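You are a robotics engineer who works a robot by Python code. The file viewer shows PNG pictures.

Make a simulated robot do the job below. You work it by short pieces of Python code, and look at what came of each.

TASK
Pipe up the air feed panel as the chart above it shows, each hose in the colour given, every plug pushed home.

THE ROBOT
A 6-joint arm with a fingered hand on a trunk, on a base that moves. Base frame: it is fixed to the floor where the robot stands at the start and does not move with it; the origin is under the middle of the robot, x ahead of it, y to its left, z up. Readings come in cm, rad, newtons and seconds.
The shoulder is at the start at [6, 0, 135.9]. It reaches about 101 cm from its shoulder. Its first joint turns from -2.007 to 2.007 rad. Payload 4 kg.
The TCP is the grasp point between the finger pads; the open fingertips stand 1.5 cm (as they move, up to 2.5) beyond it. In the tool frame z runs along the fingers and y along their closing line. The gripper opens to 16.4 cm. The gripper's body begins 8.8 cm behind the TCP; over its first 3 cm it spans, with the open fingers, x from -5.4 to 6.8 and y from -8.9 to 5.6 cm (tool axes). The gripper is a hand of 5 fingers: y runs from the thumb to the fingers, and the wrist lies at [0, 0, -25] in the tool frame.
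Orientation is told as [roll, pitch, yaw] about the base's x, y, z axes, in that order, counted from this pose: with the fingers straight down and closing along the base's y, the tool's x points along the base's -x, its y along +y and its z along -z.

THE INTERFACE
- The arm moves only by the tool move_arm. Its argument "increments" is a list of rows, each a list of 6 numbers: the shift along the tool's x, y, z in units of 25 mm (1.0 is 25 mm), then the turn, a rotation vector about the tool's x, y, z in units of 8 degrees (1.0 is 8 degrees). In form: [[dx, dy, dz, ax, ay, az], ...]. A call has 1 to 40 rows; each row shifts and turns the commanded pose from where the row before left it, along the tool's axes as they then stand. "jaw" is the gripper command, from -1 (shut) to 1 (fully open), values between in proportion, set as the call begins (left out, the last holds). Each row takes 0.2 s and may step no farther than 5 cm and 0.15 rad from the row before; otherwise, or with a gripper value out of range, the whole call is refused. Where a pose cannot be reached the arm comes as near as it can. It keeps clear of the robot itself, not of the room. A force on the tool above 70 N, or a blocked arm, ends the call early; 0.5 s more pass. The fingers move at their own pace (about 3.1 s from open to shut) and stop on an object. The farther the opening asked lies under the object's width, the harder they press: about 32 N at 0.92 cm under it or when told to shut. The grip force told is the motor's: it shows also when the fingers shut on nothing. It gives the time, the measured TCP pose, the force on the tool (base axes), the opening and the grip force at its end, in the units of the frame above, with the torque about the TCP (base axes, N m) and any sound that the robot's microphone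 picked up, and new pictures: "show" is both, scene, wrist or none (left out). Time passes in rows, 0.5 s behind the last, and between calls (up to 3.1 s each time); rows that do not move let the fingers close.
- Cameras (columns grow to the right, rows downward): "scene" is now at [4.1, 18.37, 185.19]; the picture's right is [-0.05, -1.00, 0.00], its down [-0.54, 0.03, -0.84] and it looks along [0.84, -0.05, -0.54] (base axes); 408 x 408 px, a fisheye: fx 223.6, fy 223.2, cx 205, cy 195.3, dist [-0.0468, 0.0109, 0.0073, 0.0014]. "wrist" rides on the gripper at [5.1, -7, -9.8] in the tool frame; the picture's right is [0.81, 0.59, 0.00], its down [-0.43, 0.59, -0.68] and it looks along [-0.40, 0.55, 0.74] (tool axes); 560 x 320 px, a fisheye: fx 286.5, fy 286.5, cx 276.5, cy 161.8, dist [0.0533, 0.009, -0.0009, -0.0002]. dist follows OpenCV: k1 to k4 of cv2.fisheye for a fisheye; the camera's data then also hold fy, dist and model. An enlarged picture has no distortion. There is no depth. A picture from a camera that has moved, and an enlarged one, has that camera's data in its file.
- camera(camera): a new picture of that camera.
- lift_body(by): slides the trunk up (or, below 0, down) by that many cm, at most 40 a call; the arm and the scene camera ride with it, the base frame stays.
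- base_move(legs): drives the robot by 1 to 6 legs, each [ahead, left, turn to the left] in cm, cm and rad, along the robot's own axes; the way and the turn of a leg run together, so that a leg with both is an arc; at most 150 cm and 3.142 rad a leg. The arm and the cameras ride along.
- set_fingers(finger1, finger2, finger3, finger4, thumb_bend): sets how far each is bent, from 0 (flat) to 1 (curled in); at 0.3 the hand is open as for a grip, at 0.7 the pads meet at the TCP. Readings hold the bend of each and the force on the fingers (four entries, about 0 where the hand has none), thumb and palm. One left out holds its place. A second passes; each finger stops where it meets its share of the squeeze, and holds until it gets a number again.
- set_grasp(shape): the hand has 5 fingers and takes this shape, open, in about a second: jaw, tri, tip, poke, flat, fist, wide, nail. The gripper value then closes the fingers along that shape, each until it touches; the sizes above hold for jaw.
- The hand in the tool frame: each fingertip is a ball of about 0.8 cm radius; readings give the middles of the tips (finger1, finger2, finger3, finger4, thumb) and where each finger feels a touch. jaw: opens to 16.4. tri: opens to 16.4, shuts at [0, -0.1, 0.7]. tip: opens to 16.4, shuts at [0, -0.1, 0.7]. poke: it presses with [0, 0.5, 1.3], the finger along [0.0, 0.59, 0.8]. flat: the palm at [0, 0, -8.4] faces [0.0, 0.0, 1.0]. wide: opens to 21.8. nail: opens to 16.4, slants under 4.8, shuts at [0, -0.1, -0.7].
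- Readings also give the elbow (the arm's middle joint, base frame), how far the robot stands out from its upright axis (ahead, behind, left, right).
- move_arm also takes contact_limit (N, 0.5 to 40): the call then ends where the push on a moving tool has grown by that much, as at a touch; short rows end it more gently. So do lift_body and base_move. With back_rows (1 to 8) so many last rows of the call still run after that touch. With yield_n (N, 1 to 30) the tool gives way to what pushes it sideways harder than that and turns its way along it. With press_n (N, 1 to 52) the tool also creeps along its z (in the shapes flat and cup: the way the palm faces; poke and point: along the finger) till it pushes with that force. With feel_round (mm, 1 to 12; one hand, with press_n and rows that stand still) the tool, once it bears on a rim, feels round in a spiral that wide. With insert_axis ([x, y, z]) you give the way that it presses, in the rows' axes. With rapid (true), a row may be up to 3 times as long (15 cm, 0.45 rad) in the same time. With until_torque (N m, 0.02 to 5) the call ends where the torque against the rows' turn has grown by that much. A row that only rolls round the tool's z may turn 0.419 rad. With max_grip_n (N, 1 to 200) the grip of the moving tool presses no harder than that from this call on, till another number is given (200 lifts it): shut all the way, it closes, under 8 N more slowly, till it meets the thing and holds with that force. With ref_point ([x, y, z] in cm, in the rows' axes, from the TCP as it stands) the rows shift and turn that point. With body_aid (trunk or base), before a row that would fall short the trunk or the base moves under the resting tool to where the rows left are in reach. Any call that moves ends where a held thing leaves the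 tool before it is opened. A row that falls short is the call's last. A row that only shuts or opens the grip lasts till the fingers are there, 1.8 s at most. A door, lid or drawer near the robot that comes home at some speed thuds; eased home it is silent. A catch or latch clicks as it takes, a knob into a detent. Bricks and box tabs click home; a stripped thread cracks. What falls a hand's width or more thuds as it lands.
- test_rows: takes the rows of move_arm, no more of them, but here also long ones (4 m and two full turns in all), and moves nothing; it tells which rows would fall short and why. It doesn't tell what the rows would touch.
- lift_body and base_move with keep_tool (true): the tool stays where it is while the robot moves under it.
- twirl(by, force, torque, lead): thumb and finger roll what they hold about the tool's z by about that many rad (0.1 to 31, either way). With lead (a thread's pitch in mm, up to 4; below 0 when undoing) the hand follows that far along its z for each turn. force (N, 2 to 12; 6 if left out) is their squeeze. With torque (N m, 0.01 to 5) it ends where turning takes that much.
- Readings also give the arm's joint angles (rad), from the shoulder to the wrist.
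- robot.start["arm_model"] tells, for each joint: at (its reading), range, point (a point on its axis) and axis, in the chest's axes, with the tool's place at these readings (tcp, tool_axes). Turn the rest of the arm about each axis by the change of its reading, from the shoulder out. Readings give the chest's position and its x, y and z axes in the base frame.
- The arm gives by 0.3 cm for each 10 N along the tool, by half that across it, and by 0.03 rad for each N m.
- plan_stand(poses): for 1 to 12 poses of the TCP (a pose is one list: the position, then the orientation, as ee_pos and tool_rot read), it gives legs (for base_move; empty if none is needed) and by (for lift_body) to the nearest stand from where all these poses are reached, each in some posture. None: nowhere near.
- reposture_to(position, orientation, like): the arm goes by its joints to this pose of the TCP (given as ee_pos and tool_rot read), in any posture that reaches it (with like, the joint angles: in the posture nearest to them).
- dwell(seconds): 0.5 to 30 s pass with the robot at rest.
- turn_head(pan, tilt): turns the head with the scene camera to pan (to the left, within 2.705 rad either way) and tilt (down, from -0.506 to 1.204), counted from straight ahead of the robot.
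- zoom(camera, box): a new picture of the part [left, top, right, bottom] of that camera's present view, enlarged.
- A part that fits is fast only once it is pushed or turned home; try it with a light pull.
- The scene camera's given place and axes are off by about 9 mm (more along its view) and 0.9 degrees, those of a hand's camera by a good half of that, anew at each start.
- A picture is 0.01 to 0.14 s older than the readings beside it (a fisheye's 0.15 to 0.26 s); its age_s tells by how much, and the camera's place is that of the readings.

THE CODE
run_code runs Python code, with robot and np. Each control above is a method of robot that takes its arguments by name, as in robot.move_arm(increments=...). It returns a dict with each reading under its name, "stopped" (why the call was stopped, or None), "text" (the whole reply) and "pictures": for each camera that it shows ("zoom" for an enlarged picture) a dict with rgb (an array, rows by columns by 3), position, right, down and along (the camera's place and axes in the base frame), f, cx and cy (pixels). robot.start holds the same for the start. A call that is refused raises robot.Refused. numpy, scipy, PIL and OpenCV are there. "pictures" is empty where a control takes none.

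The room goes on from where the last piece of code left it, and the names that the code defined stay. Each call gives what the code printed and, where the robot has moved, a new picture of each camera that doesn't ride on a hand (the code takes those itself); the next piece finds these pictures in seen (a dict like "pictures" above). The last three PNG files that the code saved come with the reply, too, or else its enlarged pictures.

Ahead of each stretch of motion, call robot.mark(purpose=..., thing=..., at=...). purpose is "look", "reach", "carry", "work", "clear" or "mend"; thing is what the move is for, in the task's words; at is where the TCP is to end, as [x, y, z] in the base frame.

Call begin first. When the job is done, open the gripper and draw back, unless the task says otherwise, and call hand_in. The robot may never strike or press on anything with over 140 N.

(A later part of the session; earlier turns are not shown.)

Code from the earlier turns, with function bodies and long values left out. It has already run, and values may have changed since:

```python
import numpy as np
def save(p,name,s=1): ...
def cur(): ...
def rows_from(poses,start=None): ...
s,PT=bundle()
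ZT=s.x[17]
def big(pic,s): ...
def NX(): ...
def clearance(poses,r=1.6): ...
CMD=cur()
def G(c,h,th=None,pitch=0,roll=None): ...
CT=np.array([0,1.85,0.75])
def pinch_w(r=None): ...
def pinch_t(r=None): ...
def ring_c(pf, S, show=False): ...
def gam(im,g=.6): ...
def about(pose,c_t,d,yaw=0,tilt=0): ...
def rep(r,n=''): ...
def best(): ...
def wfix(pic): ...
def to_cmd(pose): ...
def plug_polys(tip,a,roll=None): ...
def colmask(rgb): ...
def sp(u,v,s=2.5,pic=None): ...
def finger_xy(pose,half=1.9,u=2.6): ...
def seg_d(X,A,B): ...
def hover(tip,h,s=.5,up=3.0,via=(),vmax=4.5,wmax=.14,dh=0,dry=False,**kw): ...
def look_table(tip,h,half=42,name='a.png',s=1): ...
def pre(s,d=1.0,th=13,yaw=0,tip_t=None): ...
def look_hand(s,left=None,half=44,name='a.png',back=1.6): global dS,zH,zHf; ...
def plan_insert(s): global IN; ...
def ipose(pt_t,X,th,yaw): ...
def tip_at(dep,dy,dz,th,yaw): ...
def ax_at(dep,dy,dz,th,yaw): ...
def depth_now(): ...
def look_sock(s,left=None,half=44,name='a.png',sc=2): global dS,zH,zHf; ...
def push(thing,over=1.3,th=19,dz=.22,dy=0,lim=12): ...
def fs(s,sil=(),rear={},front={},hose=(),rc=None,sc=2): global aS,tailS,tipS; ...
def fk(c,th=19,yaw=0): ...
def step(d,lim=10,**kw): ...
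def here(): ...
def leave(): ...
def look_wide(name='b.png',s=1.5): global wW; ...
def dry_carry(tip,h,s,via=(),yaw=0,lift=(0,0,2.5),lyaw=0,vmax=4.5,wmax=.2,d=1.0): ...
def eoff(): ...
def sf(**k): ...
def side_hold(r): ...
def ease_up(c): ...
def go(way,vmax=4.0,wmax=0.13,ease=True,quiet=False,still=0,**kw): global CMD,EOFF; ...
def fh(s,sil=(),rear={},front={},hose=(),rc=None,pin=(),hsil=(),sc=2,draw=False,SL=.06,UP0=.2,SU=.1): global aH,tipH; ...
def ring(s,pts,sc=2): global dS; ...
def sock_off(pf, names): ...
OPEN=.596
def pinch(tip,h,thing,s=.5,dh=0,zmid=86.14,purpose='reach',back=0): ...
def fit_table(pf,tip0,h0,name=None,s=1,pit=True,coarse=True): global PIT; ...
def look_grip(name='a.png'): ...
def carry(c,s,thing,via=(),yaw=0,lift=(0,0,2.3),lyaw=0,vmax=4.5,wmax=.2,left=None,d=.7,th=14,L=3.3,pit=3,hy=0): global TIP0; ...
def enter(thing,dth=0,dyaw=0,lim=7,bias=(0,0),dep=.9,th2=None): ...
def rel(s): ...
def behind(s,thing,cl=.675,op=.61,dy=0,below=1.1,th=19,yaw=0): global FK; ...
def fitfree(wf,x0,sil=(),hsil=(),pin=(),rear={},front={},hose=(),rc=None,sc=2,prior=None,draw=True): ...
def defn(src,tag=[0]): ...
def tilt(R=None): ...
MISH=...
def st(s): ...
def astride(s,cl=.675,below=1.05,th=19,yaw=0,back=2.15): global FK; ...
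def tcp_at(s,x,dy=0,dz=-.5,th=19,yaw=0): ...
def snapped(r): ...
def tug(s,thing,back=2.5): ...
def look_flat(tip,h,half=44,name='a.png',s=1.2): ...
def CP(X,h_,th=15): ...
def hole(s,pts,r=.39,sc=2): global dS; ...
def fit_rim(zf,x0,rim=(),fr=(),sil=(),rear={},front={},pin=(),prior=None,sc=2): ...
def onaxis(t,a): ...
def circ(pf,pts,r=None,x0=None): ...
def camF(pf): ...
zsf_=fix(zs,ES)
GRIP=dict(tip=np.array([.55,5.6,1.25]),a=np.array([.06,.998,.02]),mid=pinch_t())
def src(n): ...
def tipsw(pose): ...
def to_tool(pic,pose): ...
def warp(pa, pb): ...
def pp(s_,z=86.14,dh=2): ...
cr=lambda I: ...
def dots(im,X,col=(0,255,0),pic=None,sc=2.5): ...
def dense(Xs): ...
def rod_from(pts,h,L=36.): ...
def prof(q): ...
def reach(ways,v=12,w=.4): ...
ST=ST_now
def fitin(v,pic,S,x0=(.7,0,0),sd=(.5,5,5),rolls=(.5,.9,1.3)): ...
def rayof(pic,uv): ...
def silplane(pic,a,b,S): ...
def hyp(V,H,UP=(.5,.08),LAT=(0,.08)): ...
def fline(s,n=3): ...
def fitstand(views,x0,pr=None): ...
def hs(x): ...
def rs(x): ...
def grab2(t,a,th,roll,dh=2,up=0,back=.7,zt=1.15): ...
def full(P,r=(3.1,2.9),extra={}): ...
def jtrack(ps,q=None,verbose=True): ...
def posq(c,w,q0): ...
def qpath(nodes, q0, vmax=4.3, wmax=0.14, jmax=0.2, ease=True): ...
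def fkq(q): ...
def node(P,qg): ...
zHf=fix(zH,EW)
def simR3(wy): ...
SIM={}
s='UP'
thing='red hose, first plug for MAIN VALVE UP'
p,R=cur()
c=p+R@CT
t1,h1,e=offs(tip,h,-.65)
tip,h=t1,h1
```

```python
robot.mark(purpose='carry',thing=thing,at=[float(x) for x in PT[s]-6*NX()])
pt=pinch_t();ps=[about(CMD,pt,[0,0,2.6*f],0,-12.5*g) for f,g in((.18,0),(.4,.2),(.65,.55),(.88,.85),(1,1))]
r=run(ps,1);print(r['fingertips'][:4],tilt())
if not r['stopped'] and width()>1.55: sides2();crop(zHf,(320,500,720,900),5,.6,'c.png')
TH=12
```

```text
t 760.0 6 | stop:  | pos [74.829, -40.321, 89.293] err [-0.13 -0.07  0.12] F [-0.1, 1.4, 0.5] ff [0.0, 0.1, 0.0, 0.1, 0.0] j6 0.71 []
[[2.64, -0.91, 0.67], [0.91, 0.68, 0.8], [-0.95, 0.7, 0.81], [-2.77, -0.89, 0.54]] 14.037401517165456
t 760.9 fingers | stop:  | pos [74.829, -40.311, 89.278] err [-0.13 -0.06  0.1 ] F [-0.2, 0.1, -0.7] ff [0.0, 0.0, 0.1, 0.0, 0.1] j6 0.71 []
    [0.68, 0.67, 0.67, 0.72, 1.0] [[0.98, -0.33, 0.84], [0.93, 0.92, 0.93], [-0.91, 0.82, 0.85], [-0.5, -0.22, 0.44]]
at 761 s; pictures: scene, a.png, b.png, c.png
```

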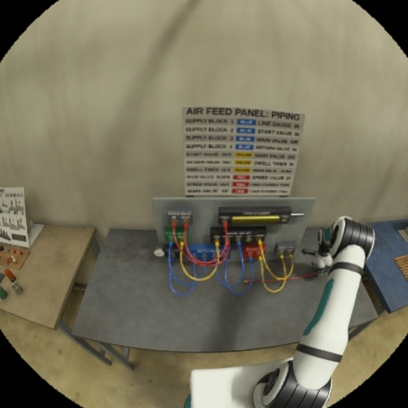

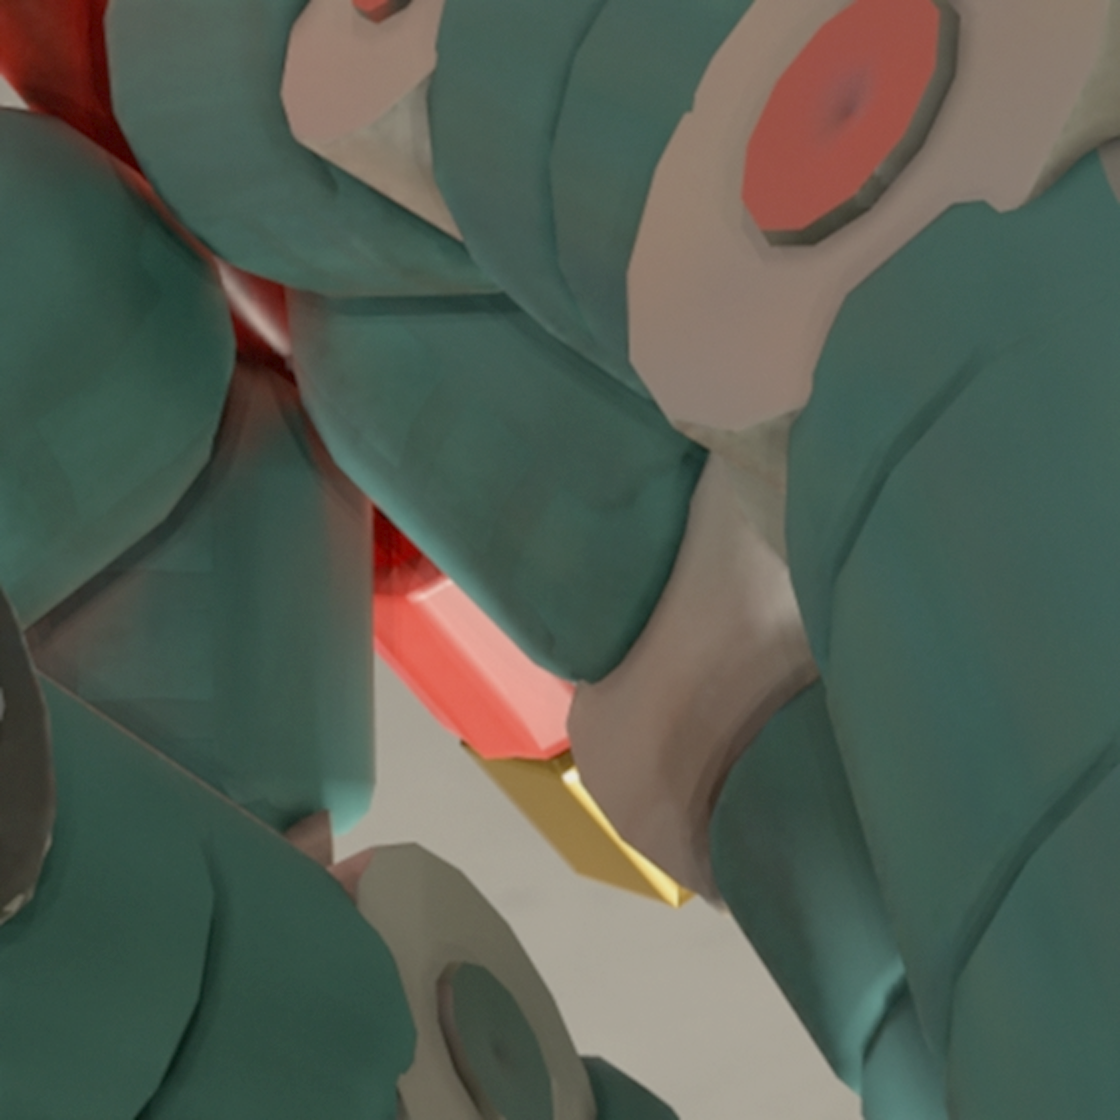

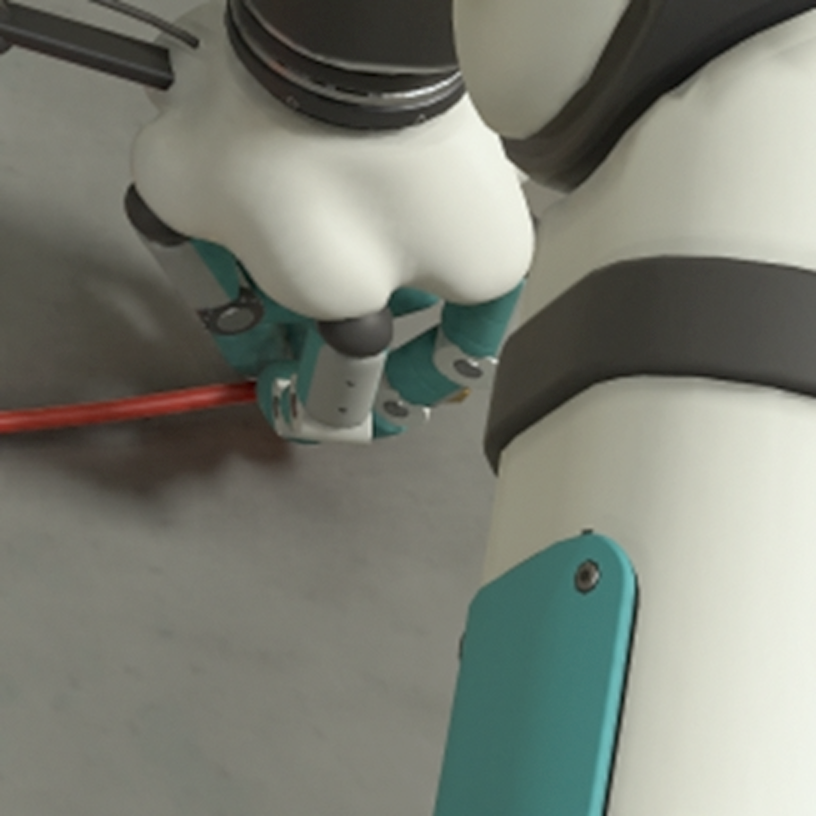

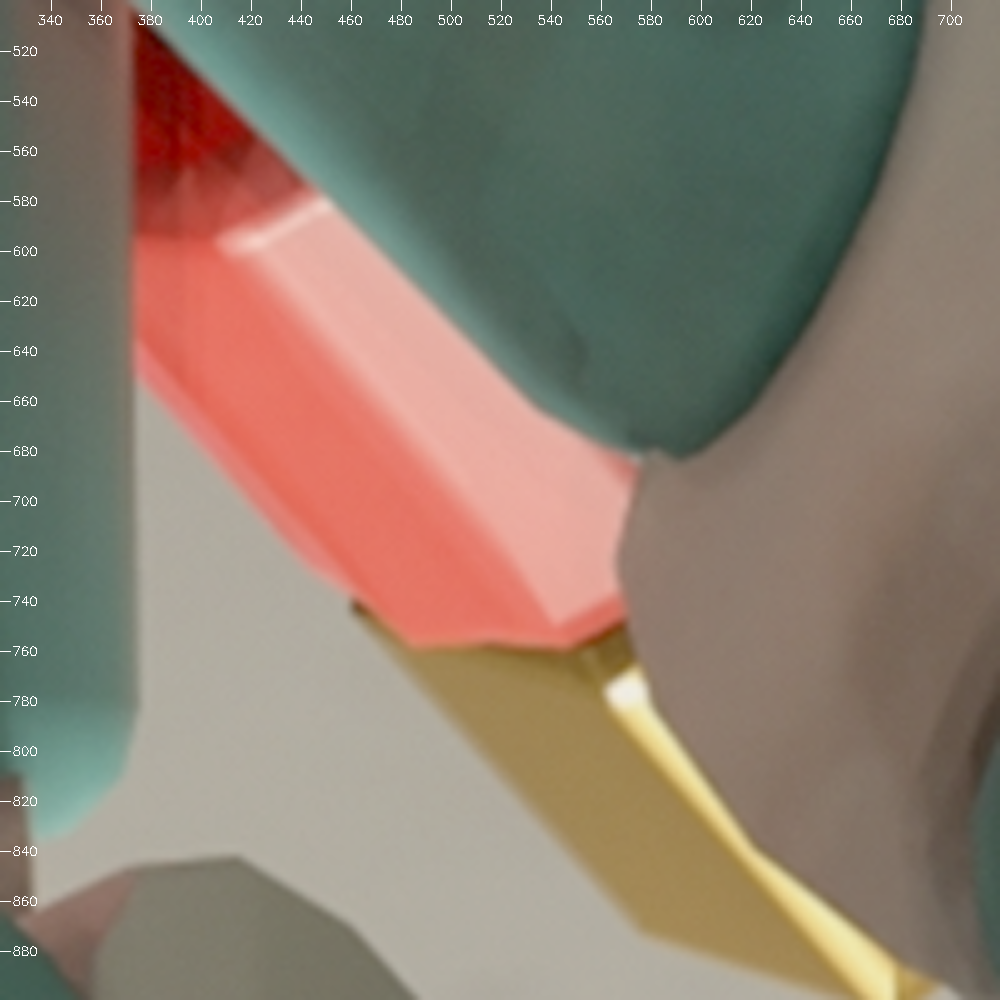

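```python
V=dict(sil=[(378,658),(410,693),(440,724),(460,738)],rim=[(376,595),(405,595),(422,600),(448,583)],fr=[(484,758),(515,757),(547,759),(568,748)],hsil=[(485,771),(530,821),(570,866),(620,887),(660,901)],front={1:(577,873),0:(679,908)},rear={1:(460,742)},hose=[(45,30),(100,115),(250,300)])
t_,a_=wfit(V,[],yaw=(-4,4),rp=(-8,6),UP=(.2,.08),LAT=(0,.08),draw=True)
```

```text
tip [ 74.3  -46.34  89.04] head -94.7 (in hand -4.4) pitch 6.9 L 5.01 lat -0.02 up 0.21 rms 0.66 sd [0.05 0.08 0.07 0.66 0.64] k [ 0.033  0.018 -0.001 -0.    -0.006  0.     0.   ] shift [0. 0. 0. 0.]
   tip in tool [-0.36  5.8   1.7 ] rel pitch -7.1
at 761 s; pictures: b.png
```

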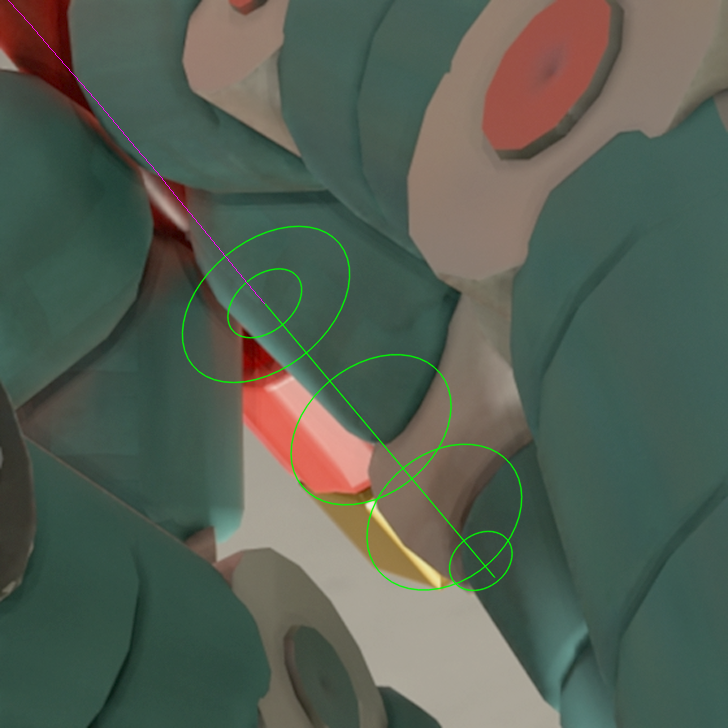

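```python
print(pinch_w());pt=pinch_t();dz=87.15-pinch_w()[2]
ps=[about(CMD,pt,[0,0,dz*f],0,-12*g) for f,g in((.25,.2),(.6,.55),(.88,.85),(1,1))]
print(clearance(ps,(1.1,2.4)))
robot.mark(purpose='mend',thing=thing,at=[float(x) for x in ps[-1][0]])
sf(finger1=.62,finger4=.62);r=run(ps,1);print(r['fingertips'][:4],tilt(),pinch_w())
glook();crop(zHf,(320,480,720,880),5,.6,'c.png')
```

```text
[ 74.81  -41.371  88.631]
{'table': (0.51, 'f1', 3), 'panel': (6.21, 'cam', 0), 'blocks': (2.81, 'cam', 2), 'barrel': (12.69, 'wrist', 3)}
t 762.3 fingers | stop:  | pos [74.829, -40.321, 89.283] err [-0.13 -0.07  0.11] F [0.4, -0.3, 0.0] ff [0.1, 0.0, 0.0, 0.1, 0.0] j6 0.71 []
t 763.6 5 | stop:  | pos [74.844, -40.238, 87.582] err [-0.12 -0.1   0.12] F [-0.3, 0.4, -0.4] ff [0.0, 0.0, 0.0, 0.0, 0.1] j6 0.634 []
[[2.36, -0.78, 0.6], [0.85, 0.75, 0.83], [-0.94, 0.8, 0.85], [-2.33, -0.69, 0.59]] 26.126819253505985 [ 74.766 -41.302  87.169]
at 764 s; pictures: scene, a.png, b.png, c.png
```

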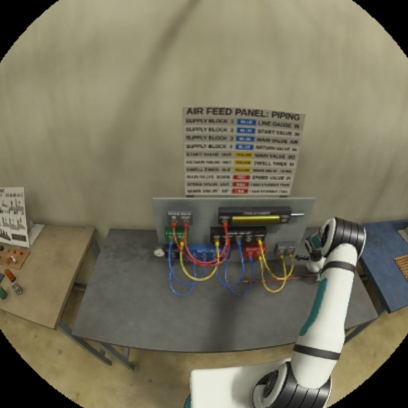

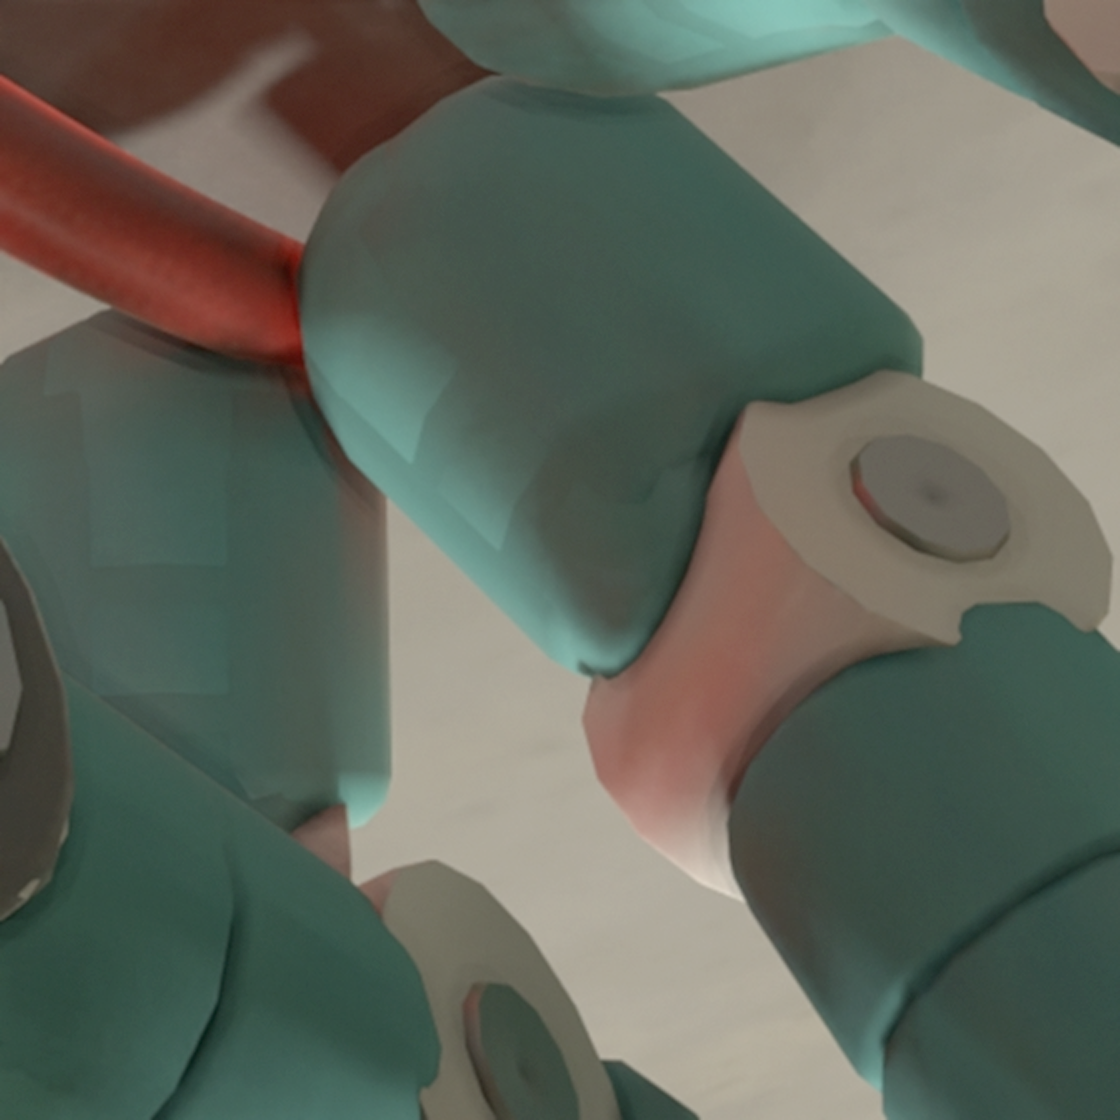

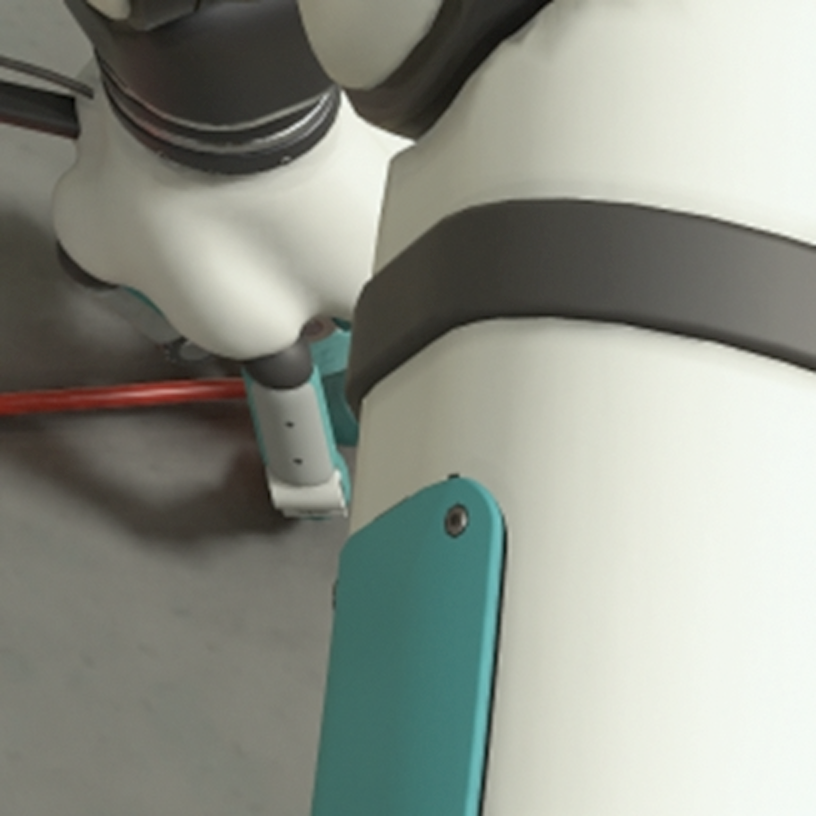

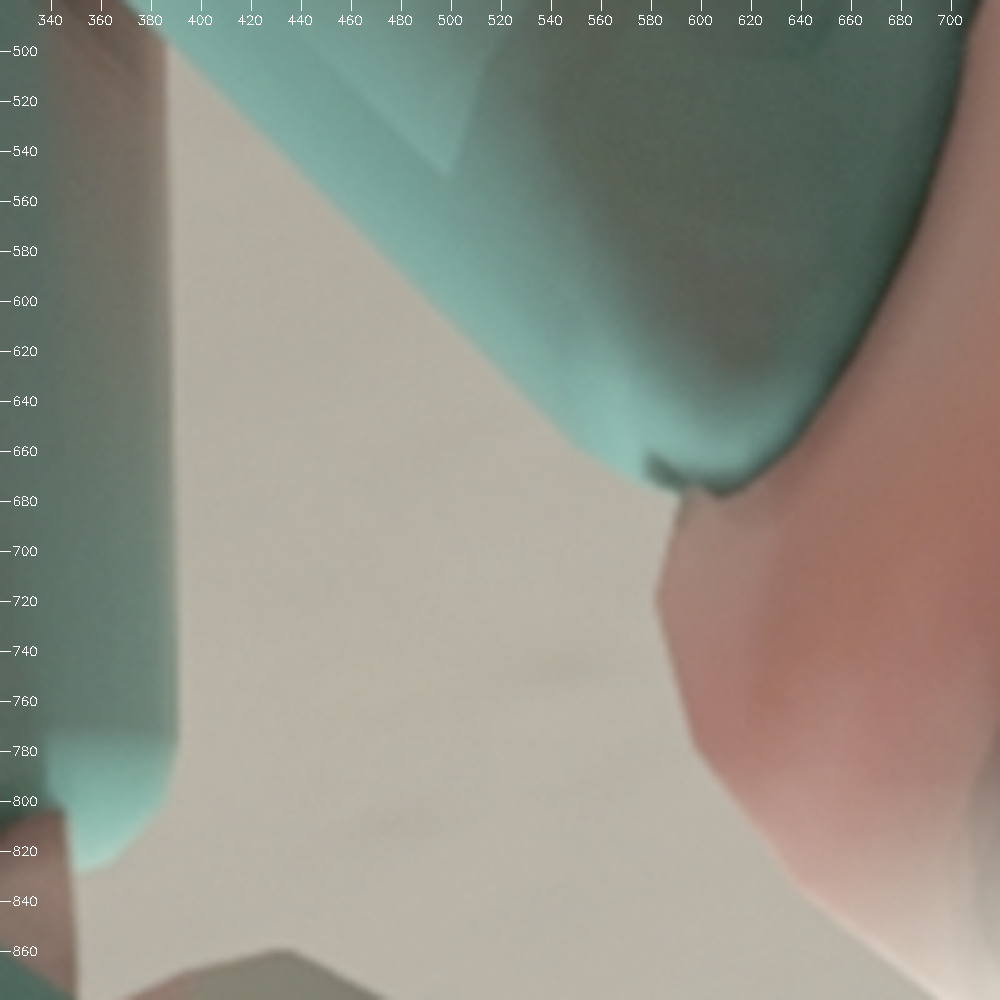

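```python
pt=pinch_t();dz=86.68-pinch_w()[2]
ps=[about(CMD,pt,[0,0,dz*f],0,16.5*g) for f,g in((.2,.15),(.5,.42),(.8,.7),(.95,.92),(1,1))]
print(clearance(ps,(1.1,2.4)))
robot.mark(purpose='mend',thing=thing,at=[float(x) for x in ps[-1][0]])
r=run(ps,2);print(r['fingertips'][:4],tilt(),pinch_w())
glook();crop(zHf,(320,480,720,880),5,.6,'c.png')
```

```text
{'table': (0.41, 'f1', 2), 'panel': (6.21, 'cam', 0), 'blocks': (2.81, 'cam', 0), 'barrel': (13.25, 'wrist', 0)}
t 765.0 7 | stop:  | pos [74.857, -40.451, 87.195] err [-0.11 -0.15 -0.06] F [0.2, 0.6, -0.6] ff [0.1, 0.0, 0.1, 0.0, 0.0] j6 0.745 []
[[2.36, -0.78, 0.6], [0.85, 0.75, 0.83], [-0.94, 0.8, 0.85], [-2.33, -0.69, 0.59]] 9.682967185243045 [ 74.783 -41.354  86.497]
at 765 s; pictures: scene, a.png, b.png, c.png
```

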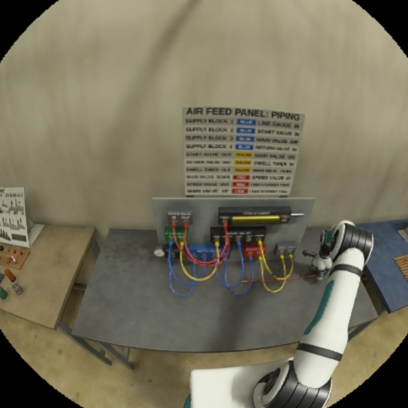

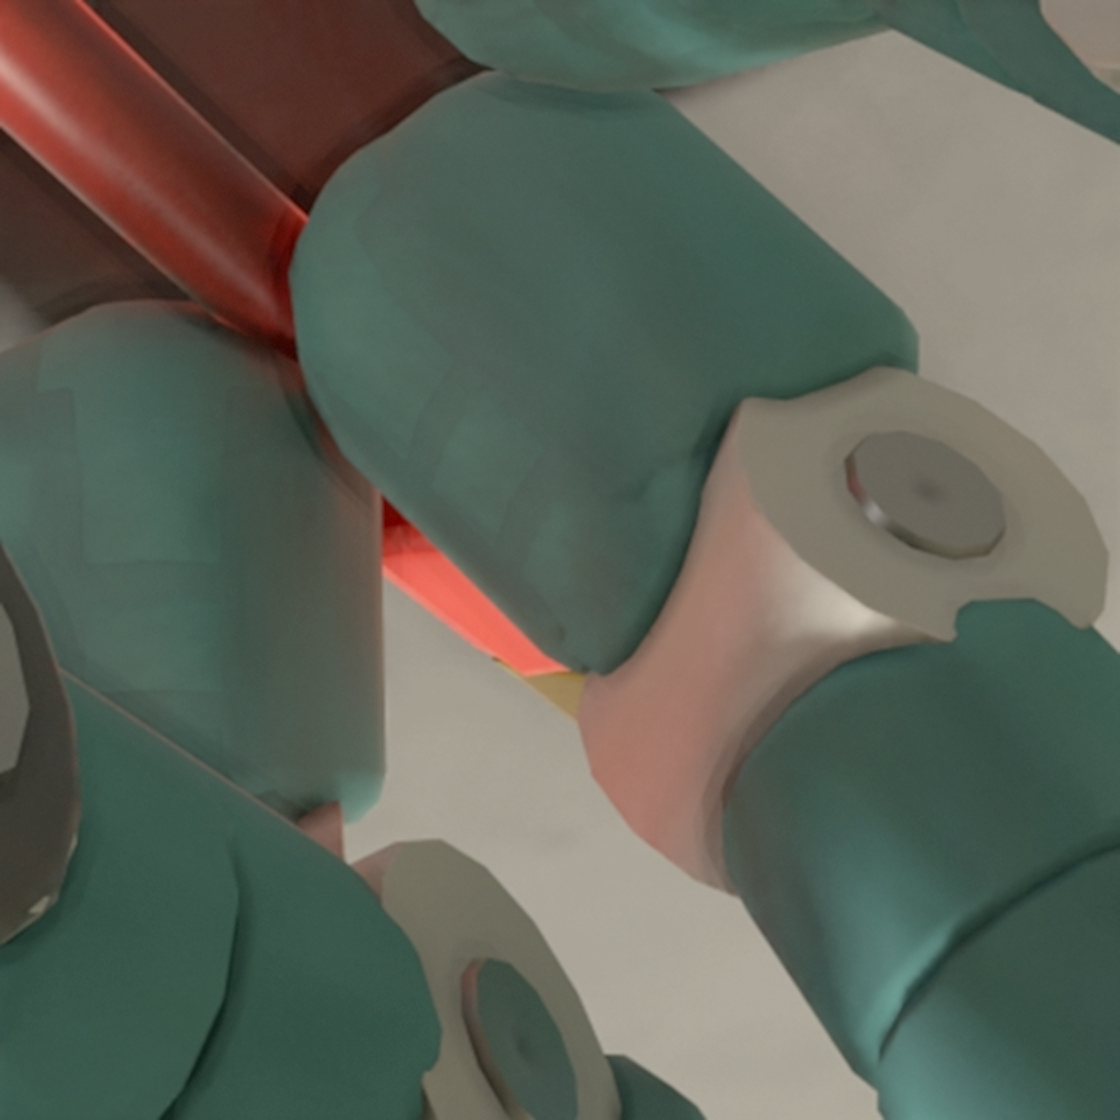

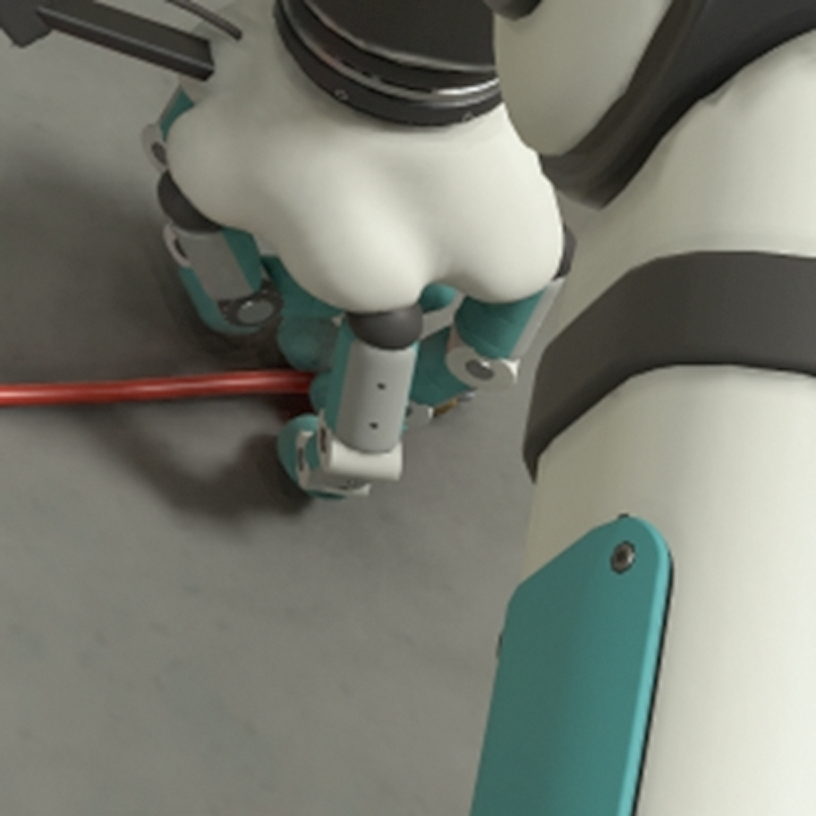

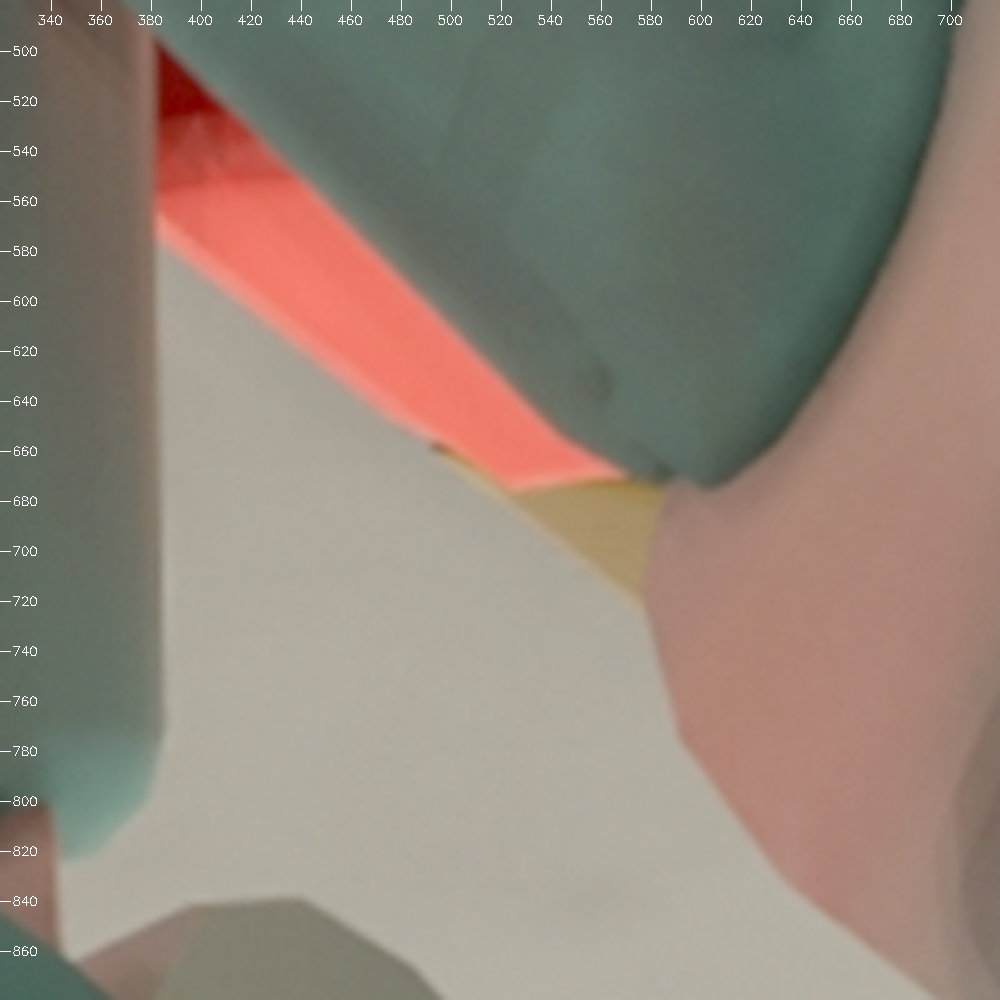

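```python
sides2();crop(zHf,(340,470,680,810),6,.6,'c.png')
```

```text
t 765.9 fingers | stop:  | pos [74.862, -40.45, 87.224] err [-0.1  -0.15 -0.03] F [-0.2, 0.3, 0.5] ff [0.0, 0.0, 0.0, 0.0, 0.0] j6 0.745 []
    [0.68, 0.67, 0.67, 0.7, 1.0] [[1.06, -0.4, 0.8], [0.81, 0.92, 0.89], [-0.8, 0.89, 0.89], [-0.69, -0.4, 0.5]]
at 766 s; pictures: scene, a.png, b.png, c.png
```

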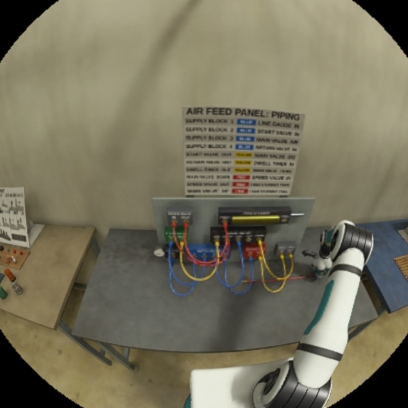

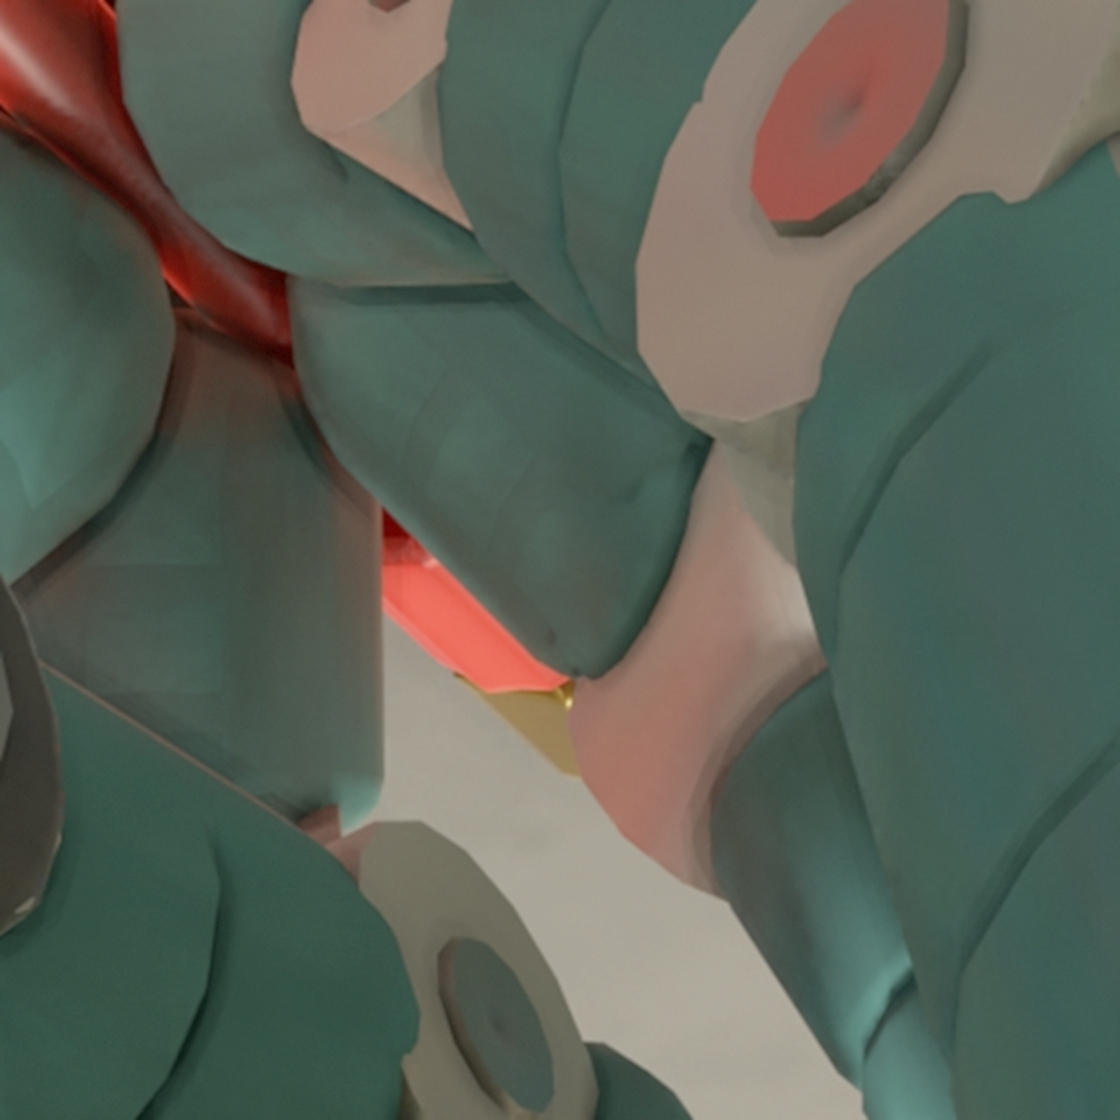

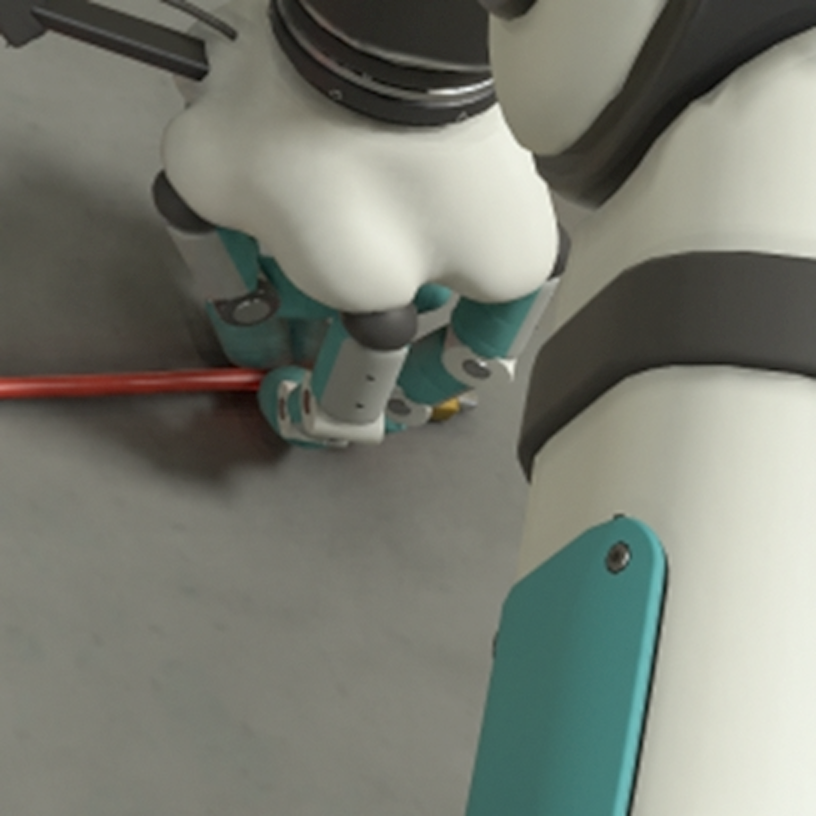

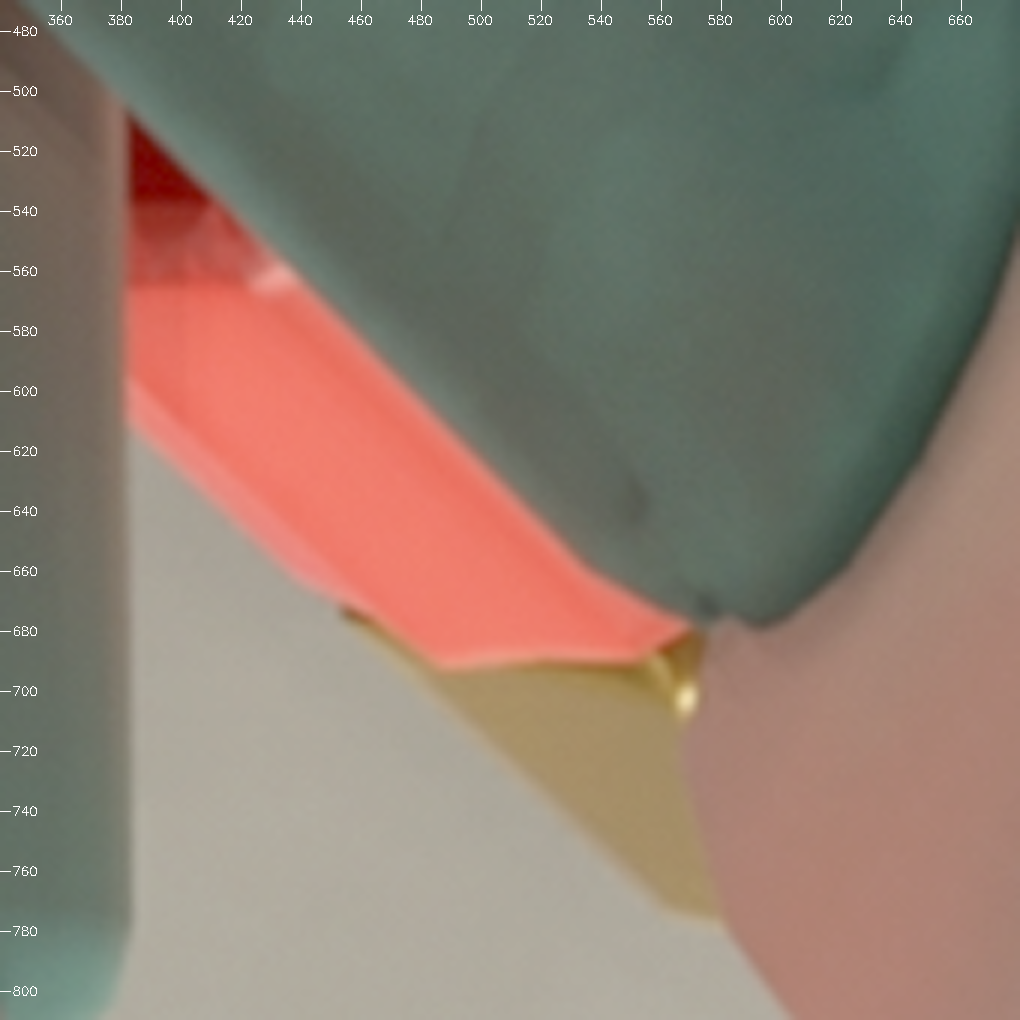

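```python
V=dict(sil=[(385,615),(412,639),(438,663)],rim=[(385,565),(405,565),(424,566),(438,559)],fr=[(455,671),(487,693),(520,690),(550,691),(568,680)],hsil=[(480,692),(520,731),(555,766),(578,777)],front={1:(563,773)},rear={1:(452,674)},hose=[(50,60),(120,150),(200,255),(260,315)])
t_,a_=wfit(V,[],yaw=(-4,4),rp=(-17,5),UP=(.22,.06),LAT=(0,.07),draw=False)
OLD=(zHf,zsf_,cur());setgrip(t_,a_)
wy=[(73,-43.5,89.5,-94),(64.5,-48,94,-106),(52,-40,106,-76),(50.5,-21,117,-5),(59.5,-6,113,18),(71,-3.4,106.8,7)]
SIM['G']=simR3(wy+[(81,-3.4,104.3,0)])
ths=[11,13,15,16,17,18]
via=[to_cmd(G(w[:3],w[3],th)) for w,th in zip(wy,ths)]
TIP0=GRIP['tip'];pe=pre(s,1.1,18,4)
ps=path2(list(via)+[(pe[0]-2.0*NX()+[0,0,.3],pe[1]),pe],CMD,3.2,.11,vz=1.7);print(len(ps),hclear(ps,(1.1,1.1)),clearance(ps,(1.1,1.1)));Q=jtrack(ps)
print(robot.test_rows(increments=rows_from(ps,CMD))['text'][:60])
```

```text
tip [ 74.34 -46.39  85.65] head -94.4 (in hand -4.1) pitch -7.1 L 5.00 lat -0.02 up 0.23 rms 0.57 sd [0.06 0.07 0.09 0.75 0.87] k [ 0.029 -0.021 -0.002 -0.     0.005  0.001  0.   ] shift [0. 0. 0. 0.]
   tip in tool [-0.33  5.61  2.54] rel pitch -16.8 
   free tip [ 55.9 -20.   85.7] h -130 pitch 1 minx 55.9
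   dist to loops along way [5.1, 5.2, 4.6, 3.8, 3.3, 3.2, 3.5, 6.0, 9.6, 9.6, 9.6, 9.6, 9.1, 5.3] min 3.2 free-tip minx 55.9 max tip z 85.8
36 {('HOME', 'DTout'): (1.9, 'f4', 35), ('S3', 'AIR'): (1.5, 'f1', 35)} {'table': (1.7, 'f1', 0), 'panel': (6.69, 'cam', 0), 'blocks': (4.01, 'f3', 35), 'barrel': (3.67, 'body', 35)}
  end [ 0.07  0.42  1.91  0.07  0.5  -0.16] min|j5| 0.46 max step [0.1  0.1  0.12 0.06 0.07 0.16] margin -0.08
would fall short: row 22, 23 (row 22: joint 2 at its end (1
at 766 s; pictures: scene
```

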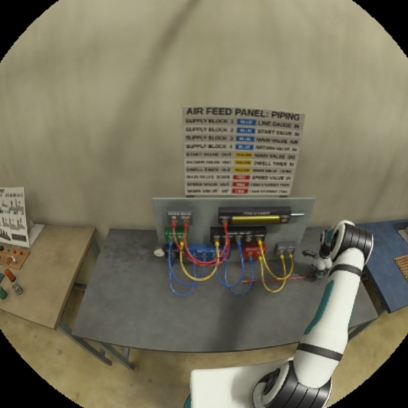

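```python
for wy,ths in [([(73,-43.5,89.5,-94),(64.5,-48,94,-106),(51,-41,105,-76),(51.5,-24,114.5,-8),(59.5,-7,112,20),(71,-3.4,106.8,7)],[11,13,14,11,13,18]),
               ([(73,-43.5,89.5,-94),(64,-48,94,-108),(50,-41,104,-80),(50.5,-24,113,-10),(58,-7,111,20),(71,-3.4,106.6,7)],[11,13,14,9,12,18])]:
    S_=simR3(wy+[(81,-3.4,104.3,0)])
    via=[to_cmd(G(w[:3],w[3],th)) for w,th in zip(wy,ths)]
    ps=path2(list(via)+[(pe[0]-2.0*NX()+[0,0,.3],pe[1]),pe],CMD,3.2,.11,vz=1.7);print(len(ps),hclear(ps,(1.1,1.1)));Q=jtrack(ps)
    print(robot.test_rows(increments=rows_from(ps,CMD))['text'][:60])
```

```text
free tip [ 59.6 -21.4  85.8] h -117 pitch 2 minx 59.6
   dist to loops along way [5.1, 5.2, 4.6, 3.9, 3.4, 3.3, 3.5, 5.2, 6.5, 6.5, 6.5, 6.5, 7.3, 4.1] min 3.3 free-tip minx 59.6 max tip z 85.8
36 {('HOME', 'DTout'): (1.9, 'f4', 35), ('S3', 'AIR'): (1.5, 'f1', 35)}
  end [ 0.07  0.42  1.91  0.07  0.5  -0.16] min|j5| 0.46 max step [0.09 0.1  0.11 0.05 0.07 0.15] margin 0.05
every row is in reach
fingertips at the last pose, as now be
   free tip [ 59.7 -21.7  85.8] h -117 pitch 2 minx 59.7
   dist to loops along way [5.1, 5.2, 4.7, 4.0, 3.4, 3.3, 3.4, 4.5, 6.0, 6.0, 6.0, 6.1, 7.4, 5.2] min 3.3 free-tip minx 59.7 max tip z 85.8
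37 {('HOME', 'DTout'): (1.9, 'f4', 36), ('S3', 'AIR'): (1.5, 'f1', 36)}
  end [ 0.07  0.42  1.91  0.07  0.5  -0.16] min|j5| 0.46 max step [0.09 0.1  0.11 0.05 0.07 0.15] margin 0.06
every row is in reach
fingertips at the last pose, as now be
at 766 s; pictures: scene
```

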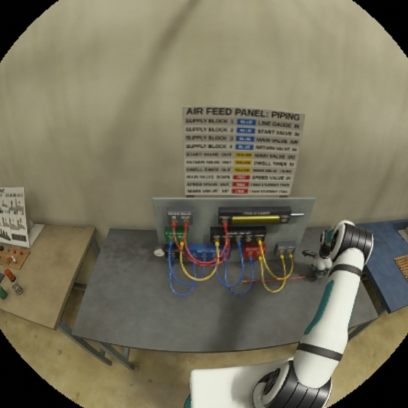

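```python
best=[]
for wy,ths in [([(73,-43.5,89.5,-94),(64,-48,94,-108),(50,-44,106,-80),(48.5,-33,117.5,-25),(57,-13,115.5,15),(70,-3.6,107,9)],[11,13,14,11,10,17]),
               ([(73,-43.5,89.5,-94),(64,-48,94,-108),(51,-44,106,-78),(50.5,-30,118,-15),(58,-11,115,18),(70,-3.6,107,9)],[11,13,14,10,10,17]),
               ([(73,-43.5,89.5,-94),(64,-48,94,-108),(51,-42,106,-78),(52,-25,118.5,-8),(59,-8,114,18),(70.5,-3.4,107,8)],[11,13,14,7,10,17])]:
    S_=simR3(wy+[(81,-3.4,104.3,0)]);T_,X_=S_[0][:2];a=T_[-1].copy();a[2]=0;a/=np.linalg.norm(a);print('    pick',hclear([grab2(np.r_[X_[-1,:2],ZT],a,1.5,0)],(3.1,2.9)))
    via=[to_cmd(G(w[:3],w[3],th)) for w,th in zip(wy,ths)]
    ps=path2(list(via)+[(pe[0]-2.0*NX()+[0,0,.3],pe[1]),pe],CMD,3.3,.115,vz=1.7);print(len(ps));Q=jtrack(ps);best.append(via)
    print(robot.test_rows(increments=rows_from(ps,CMD))['text'][:60])
```

```text
free tip [ 56.1 -23.7  85.6] h -130 pitch -2 minx 56.1
   dist to loops along way [5.1, 5.2, 4.7, 4.0, 3.6, 4.2, 7.0, 13.0, 14.2, 14.2, 14.2, 14.2, 13.1, 8.0, 5.0] min 3.6 free-tip minx 55.5 max tip z 85.7
    pick {('DTin', 'RVout'): (3.4, 'f1', 0), ('HOME', 'DTout'): (1.0, 'cam', 0)}
36
  end [ 0.07  0.42  1.91  0.07  0.5  -0.16] min|j5| 0.48 max step [0.09 0.1  0.11 0.05 0.08 0.17] margin 0.07
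every row is in reach
fingertips at the last pose, as now be
   free tip [ 56.  -23.5  85.6] h -129 pitch -2 minx 56.0
   dist to loops along way [5.1, 5.2, 4.7, 4.0, 3.6, 3.9, 5.6, 10.0, 12.8, 12.8, 12.8, 12.8, 12.2, 7.3, 4.8] min 3.6 free-tip minx 55.8 max tip z 85.7
    pick {('DTin', 'RVout'): (3.5, 'f1', 0), ('HOME', 'DTout'): (1.0, 'cam', 0)}
36
  end [ 0.07  0.42  1.91  0.07  0.5  -0.16] min|j5| 0.48 max step [0.09 0.1  0.11 0.05 0.08 0.17] margin 0.07
every row is in reach
fingertips at the last pose, as now be
   free tip [ 55.9 -21.9  85.7] h -128 pitch -0 minx 55.9
   dist to loops along way [5.1, 5.2, 4.7, 4.0, 3.5, 3.5, 4.2, 7.1, 10.9, 10.9, 10.9, 10.9, 10.8, 6.0, 4.3] min 3.5 free-tip minx 55.9 max tip z 85.7
    pick {('DTin', 'RVout'): (3.0, 'f1', 0), ('HOME', 'DTout'): (0.4, 'cam', 0)}
36
  end [ 0.07  0.42  1.91  0.07  0.5  -0.16] min|j5| 0.48 max step [0.09 0.1  0.11 0.05 0.09 0.15] margin 0.06
every row is in reach
fingertips at the last pose, as now be
at 766 s; pictures: scene
```

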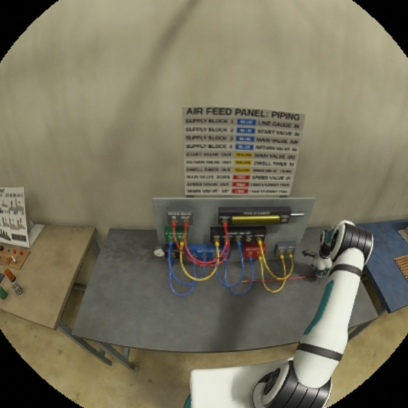

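```python
r=hcarry(s,thing,best[1],th=17,yaw=3,d=1.1,vmax=3.2,wmax=.115);sview(s);wide(s);save(gam(big(zsf_,2),.7),'c.png');print(ST['fingertips'][:4],ST['bend'])
```

```text
37 rows th 17.0 yaw 3.0 {'table': (1.67, 'f1', 0), 'panel': (6.67, 'cam', 0), 'blocks': (4.0, 'cam', 0), 'barrel': (3.58, 'body', 36)}
t 775.0 39 | stop:  | pos [78.231, -3.262, 105.027] err [-0.37 -0.1   0.09] F [-0.9, 0.3, -0.1] ff [0.0, 0.0, 0.0, 0.0, 0.0] j6 0.525 []
   tips [[0.81, 0.92, 0.89], [-0.8, 0.89, 0.89]] touch [0, 0] bend [0.66, 0.67] rel [-6.56  0.12  0.12] tcp -7.69 th 17.0
   ring off [-0.14  -0.062] pts 13 / 13
socket at [[392. 357.]]
[[1.06, -0.4, 0.8], [0.81, 0.92, 0.89], [-0.8, 0.89, 0.89], [-0.69, -0.4, 0.5]] [0.67, 0.66, 0.67, 0.71, 1.0]
at 775 s; pictures: scene, a.png, b.png, c.png
```

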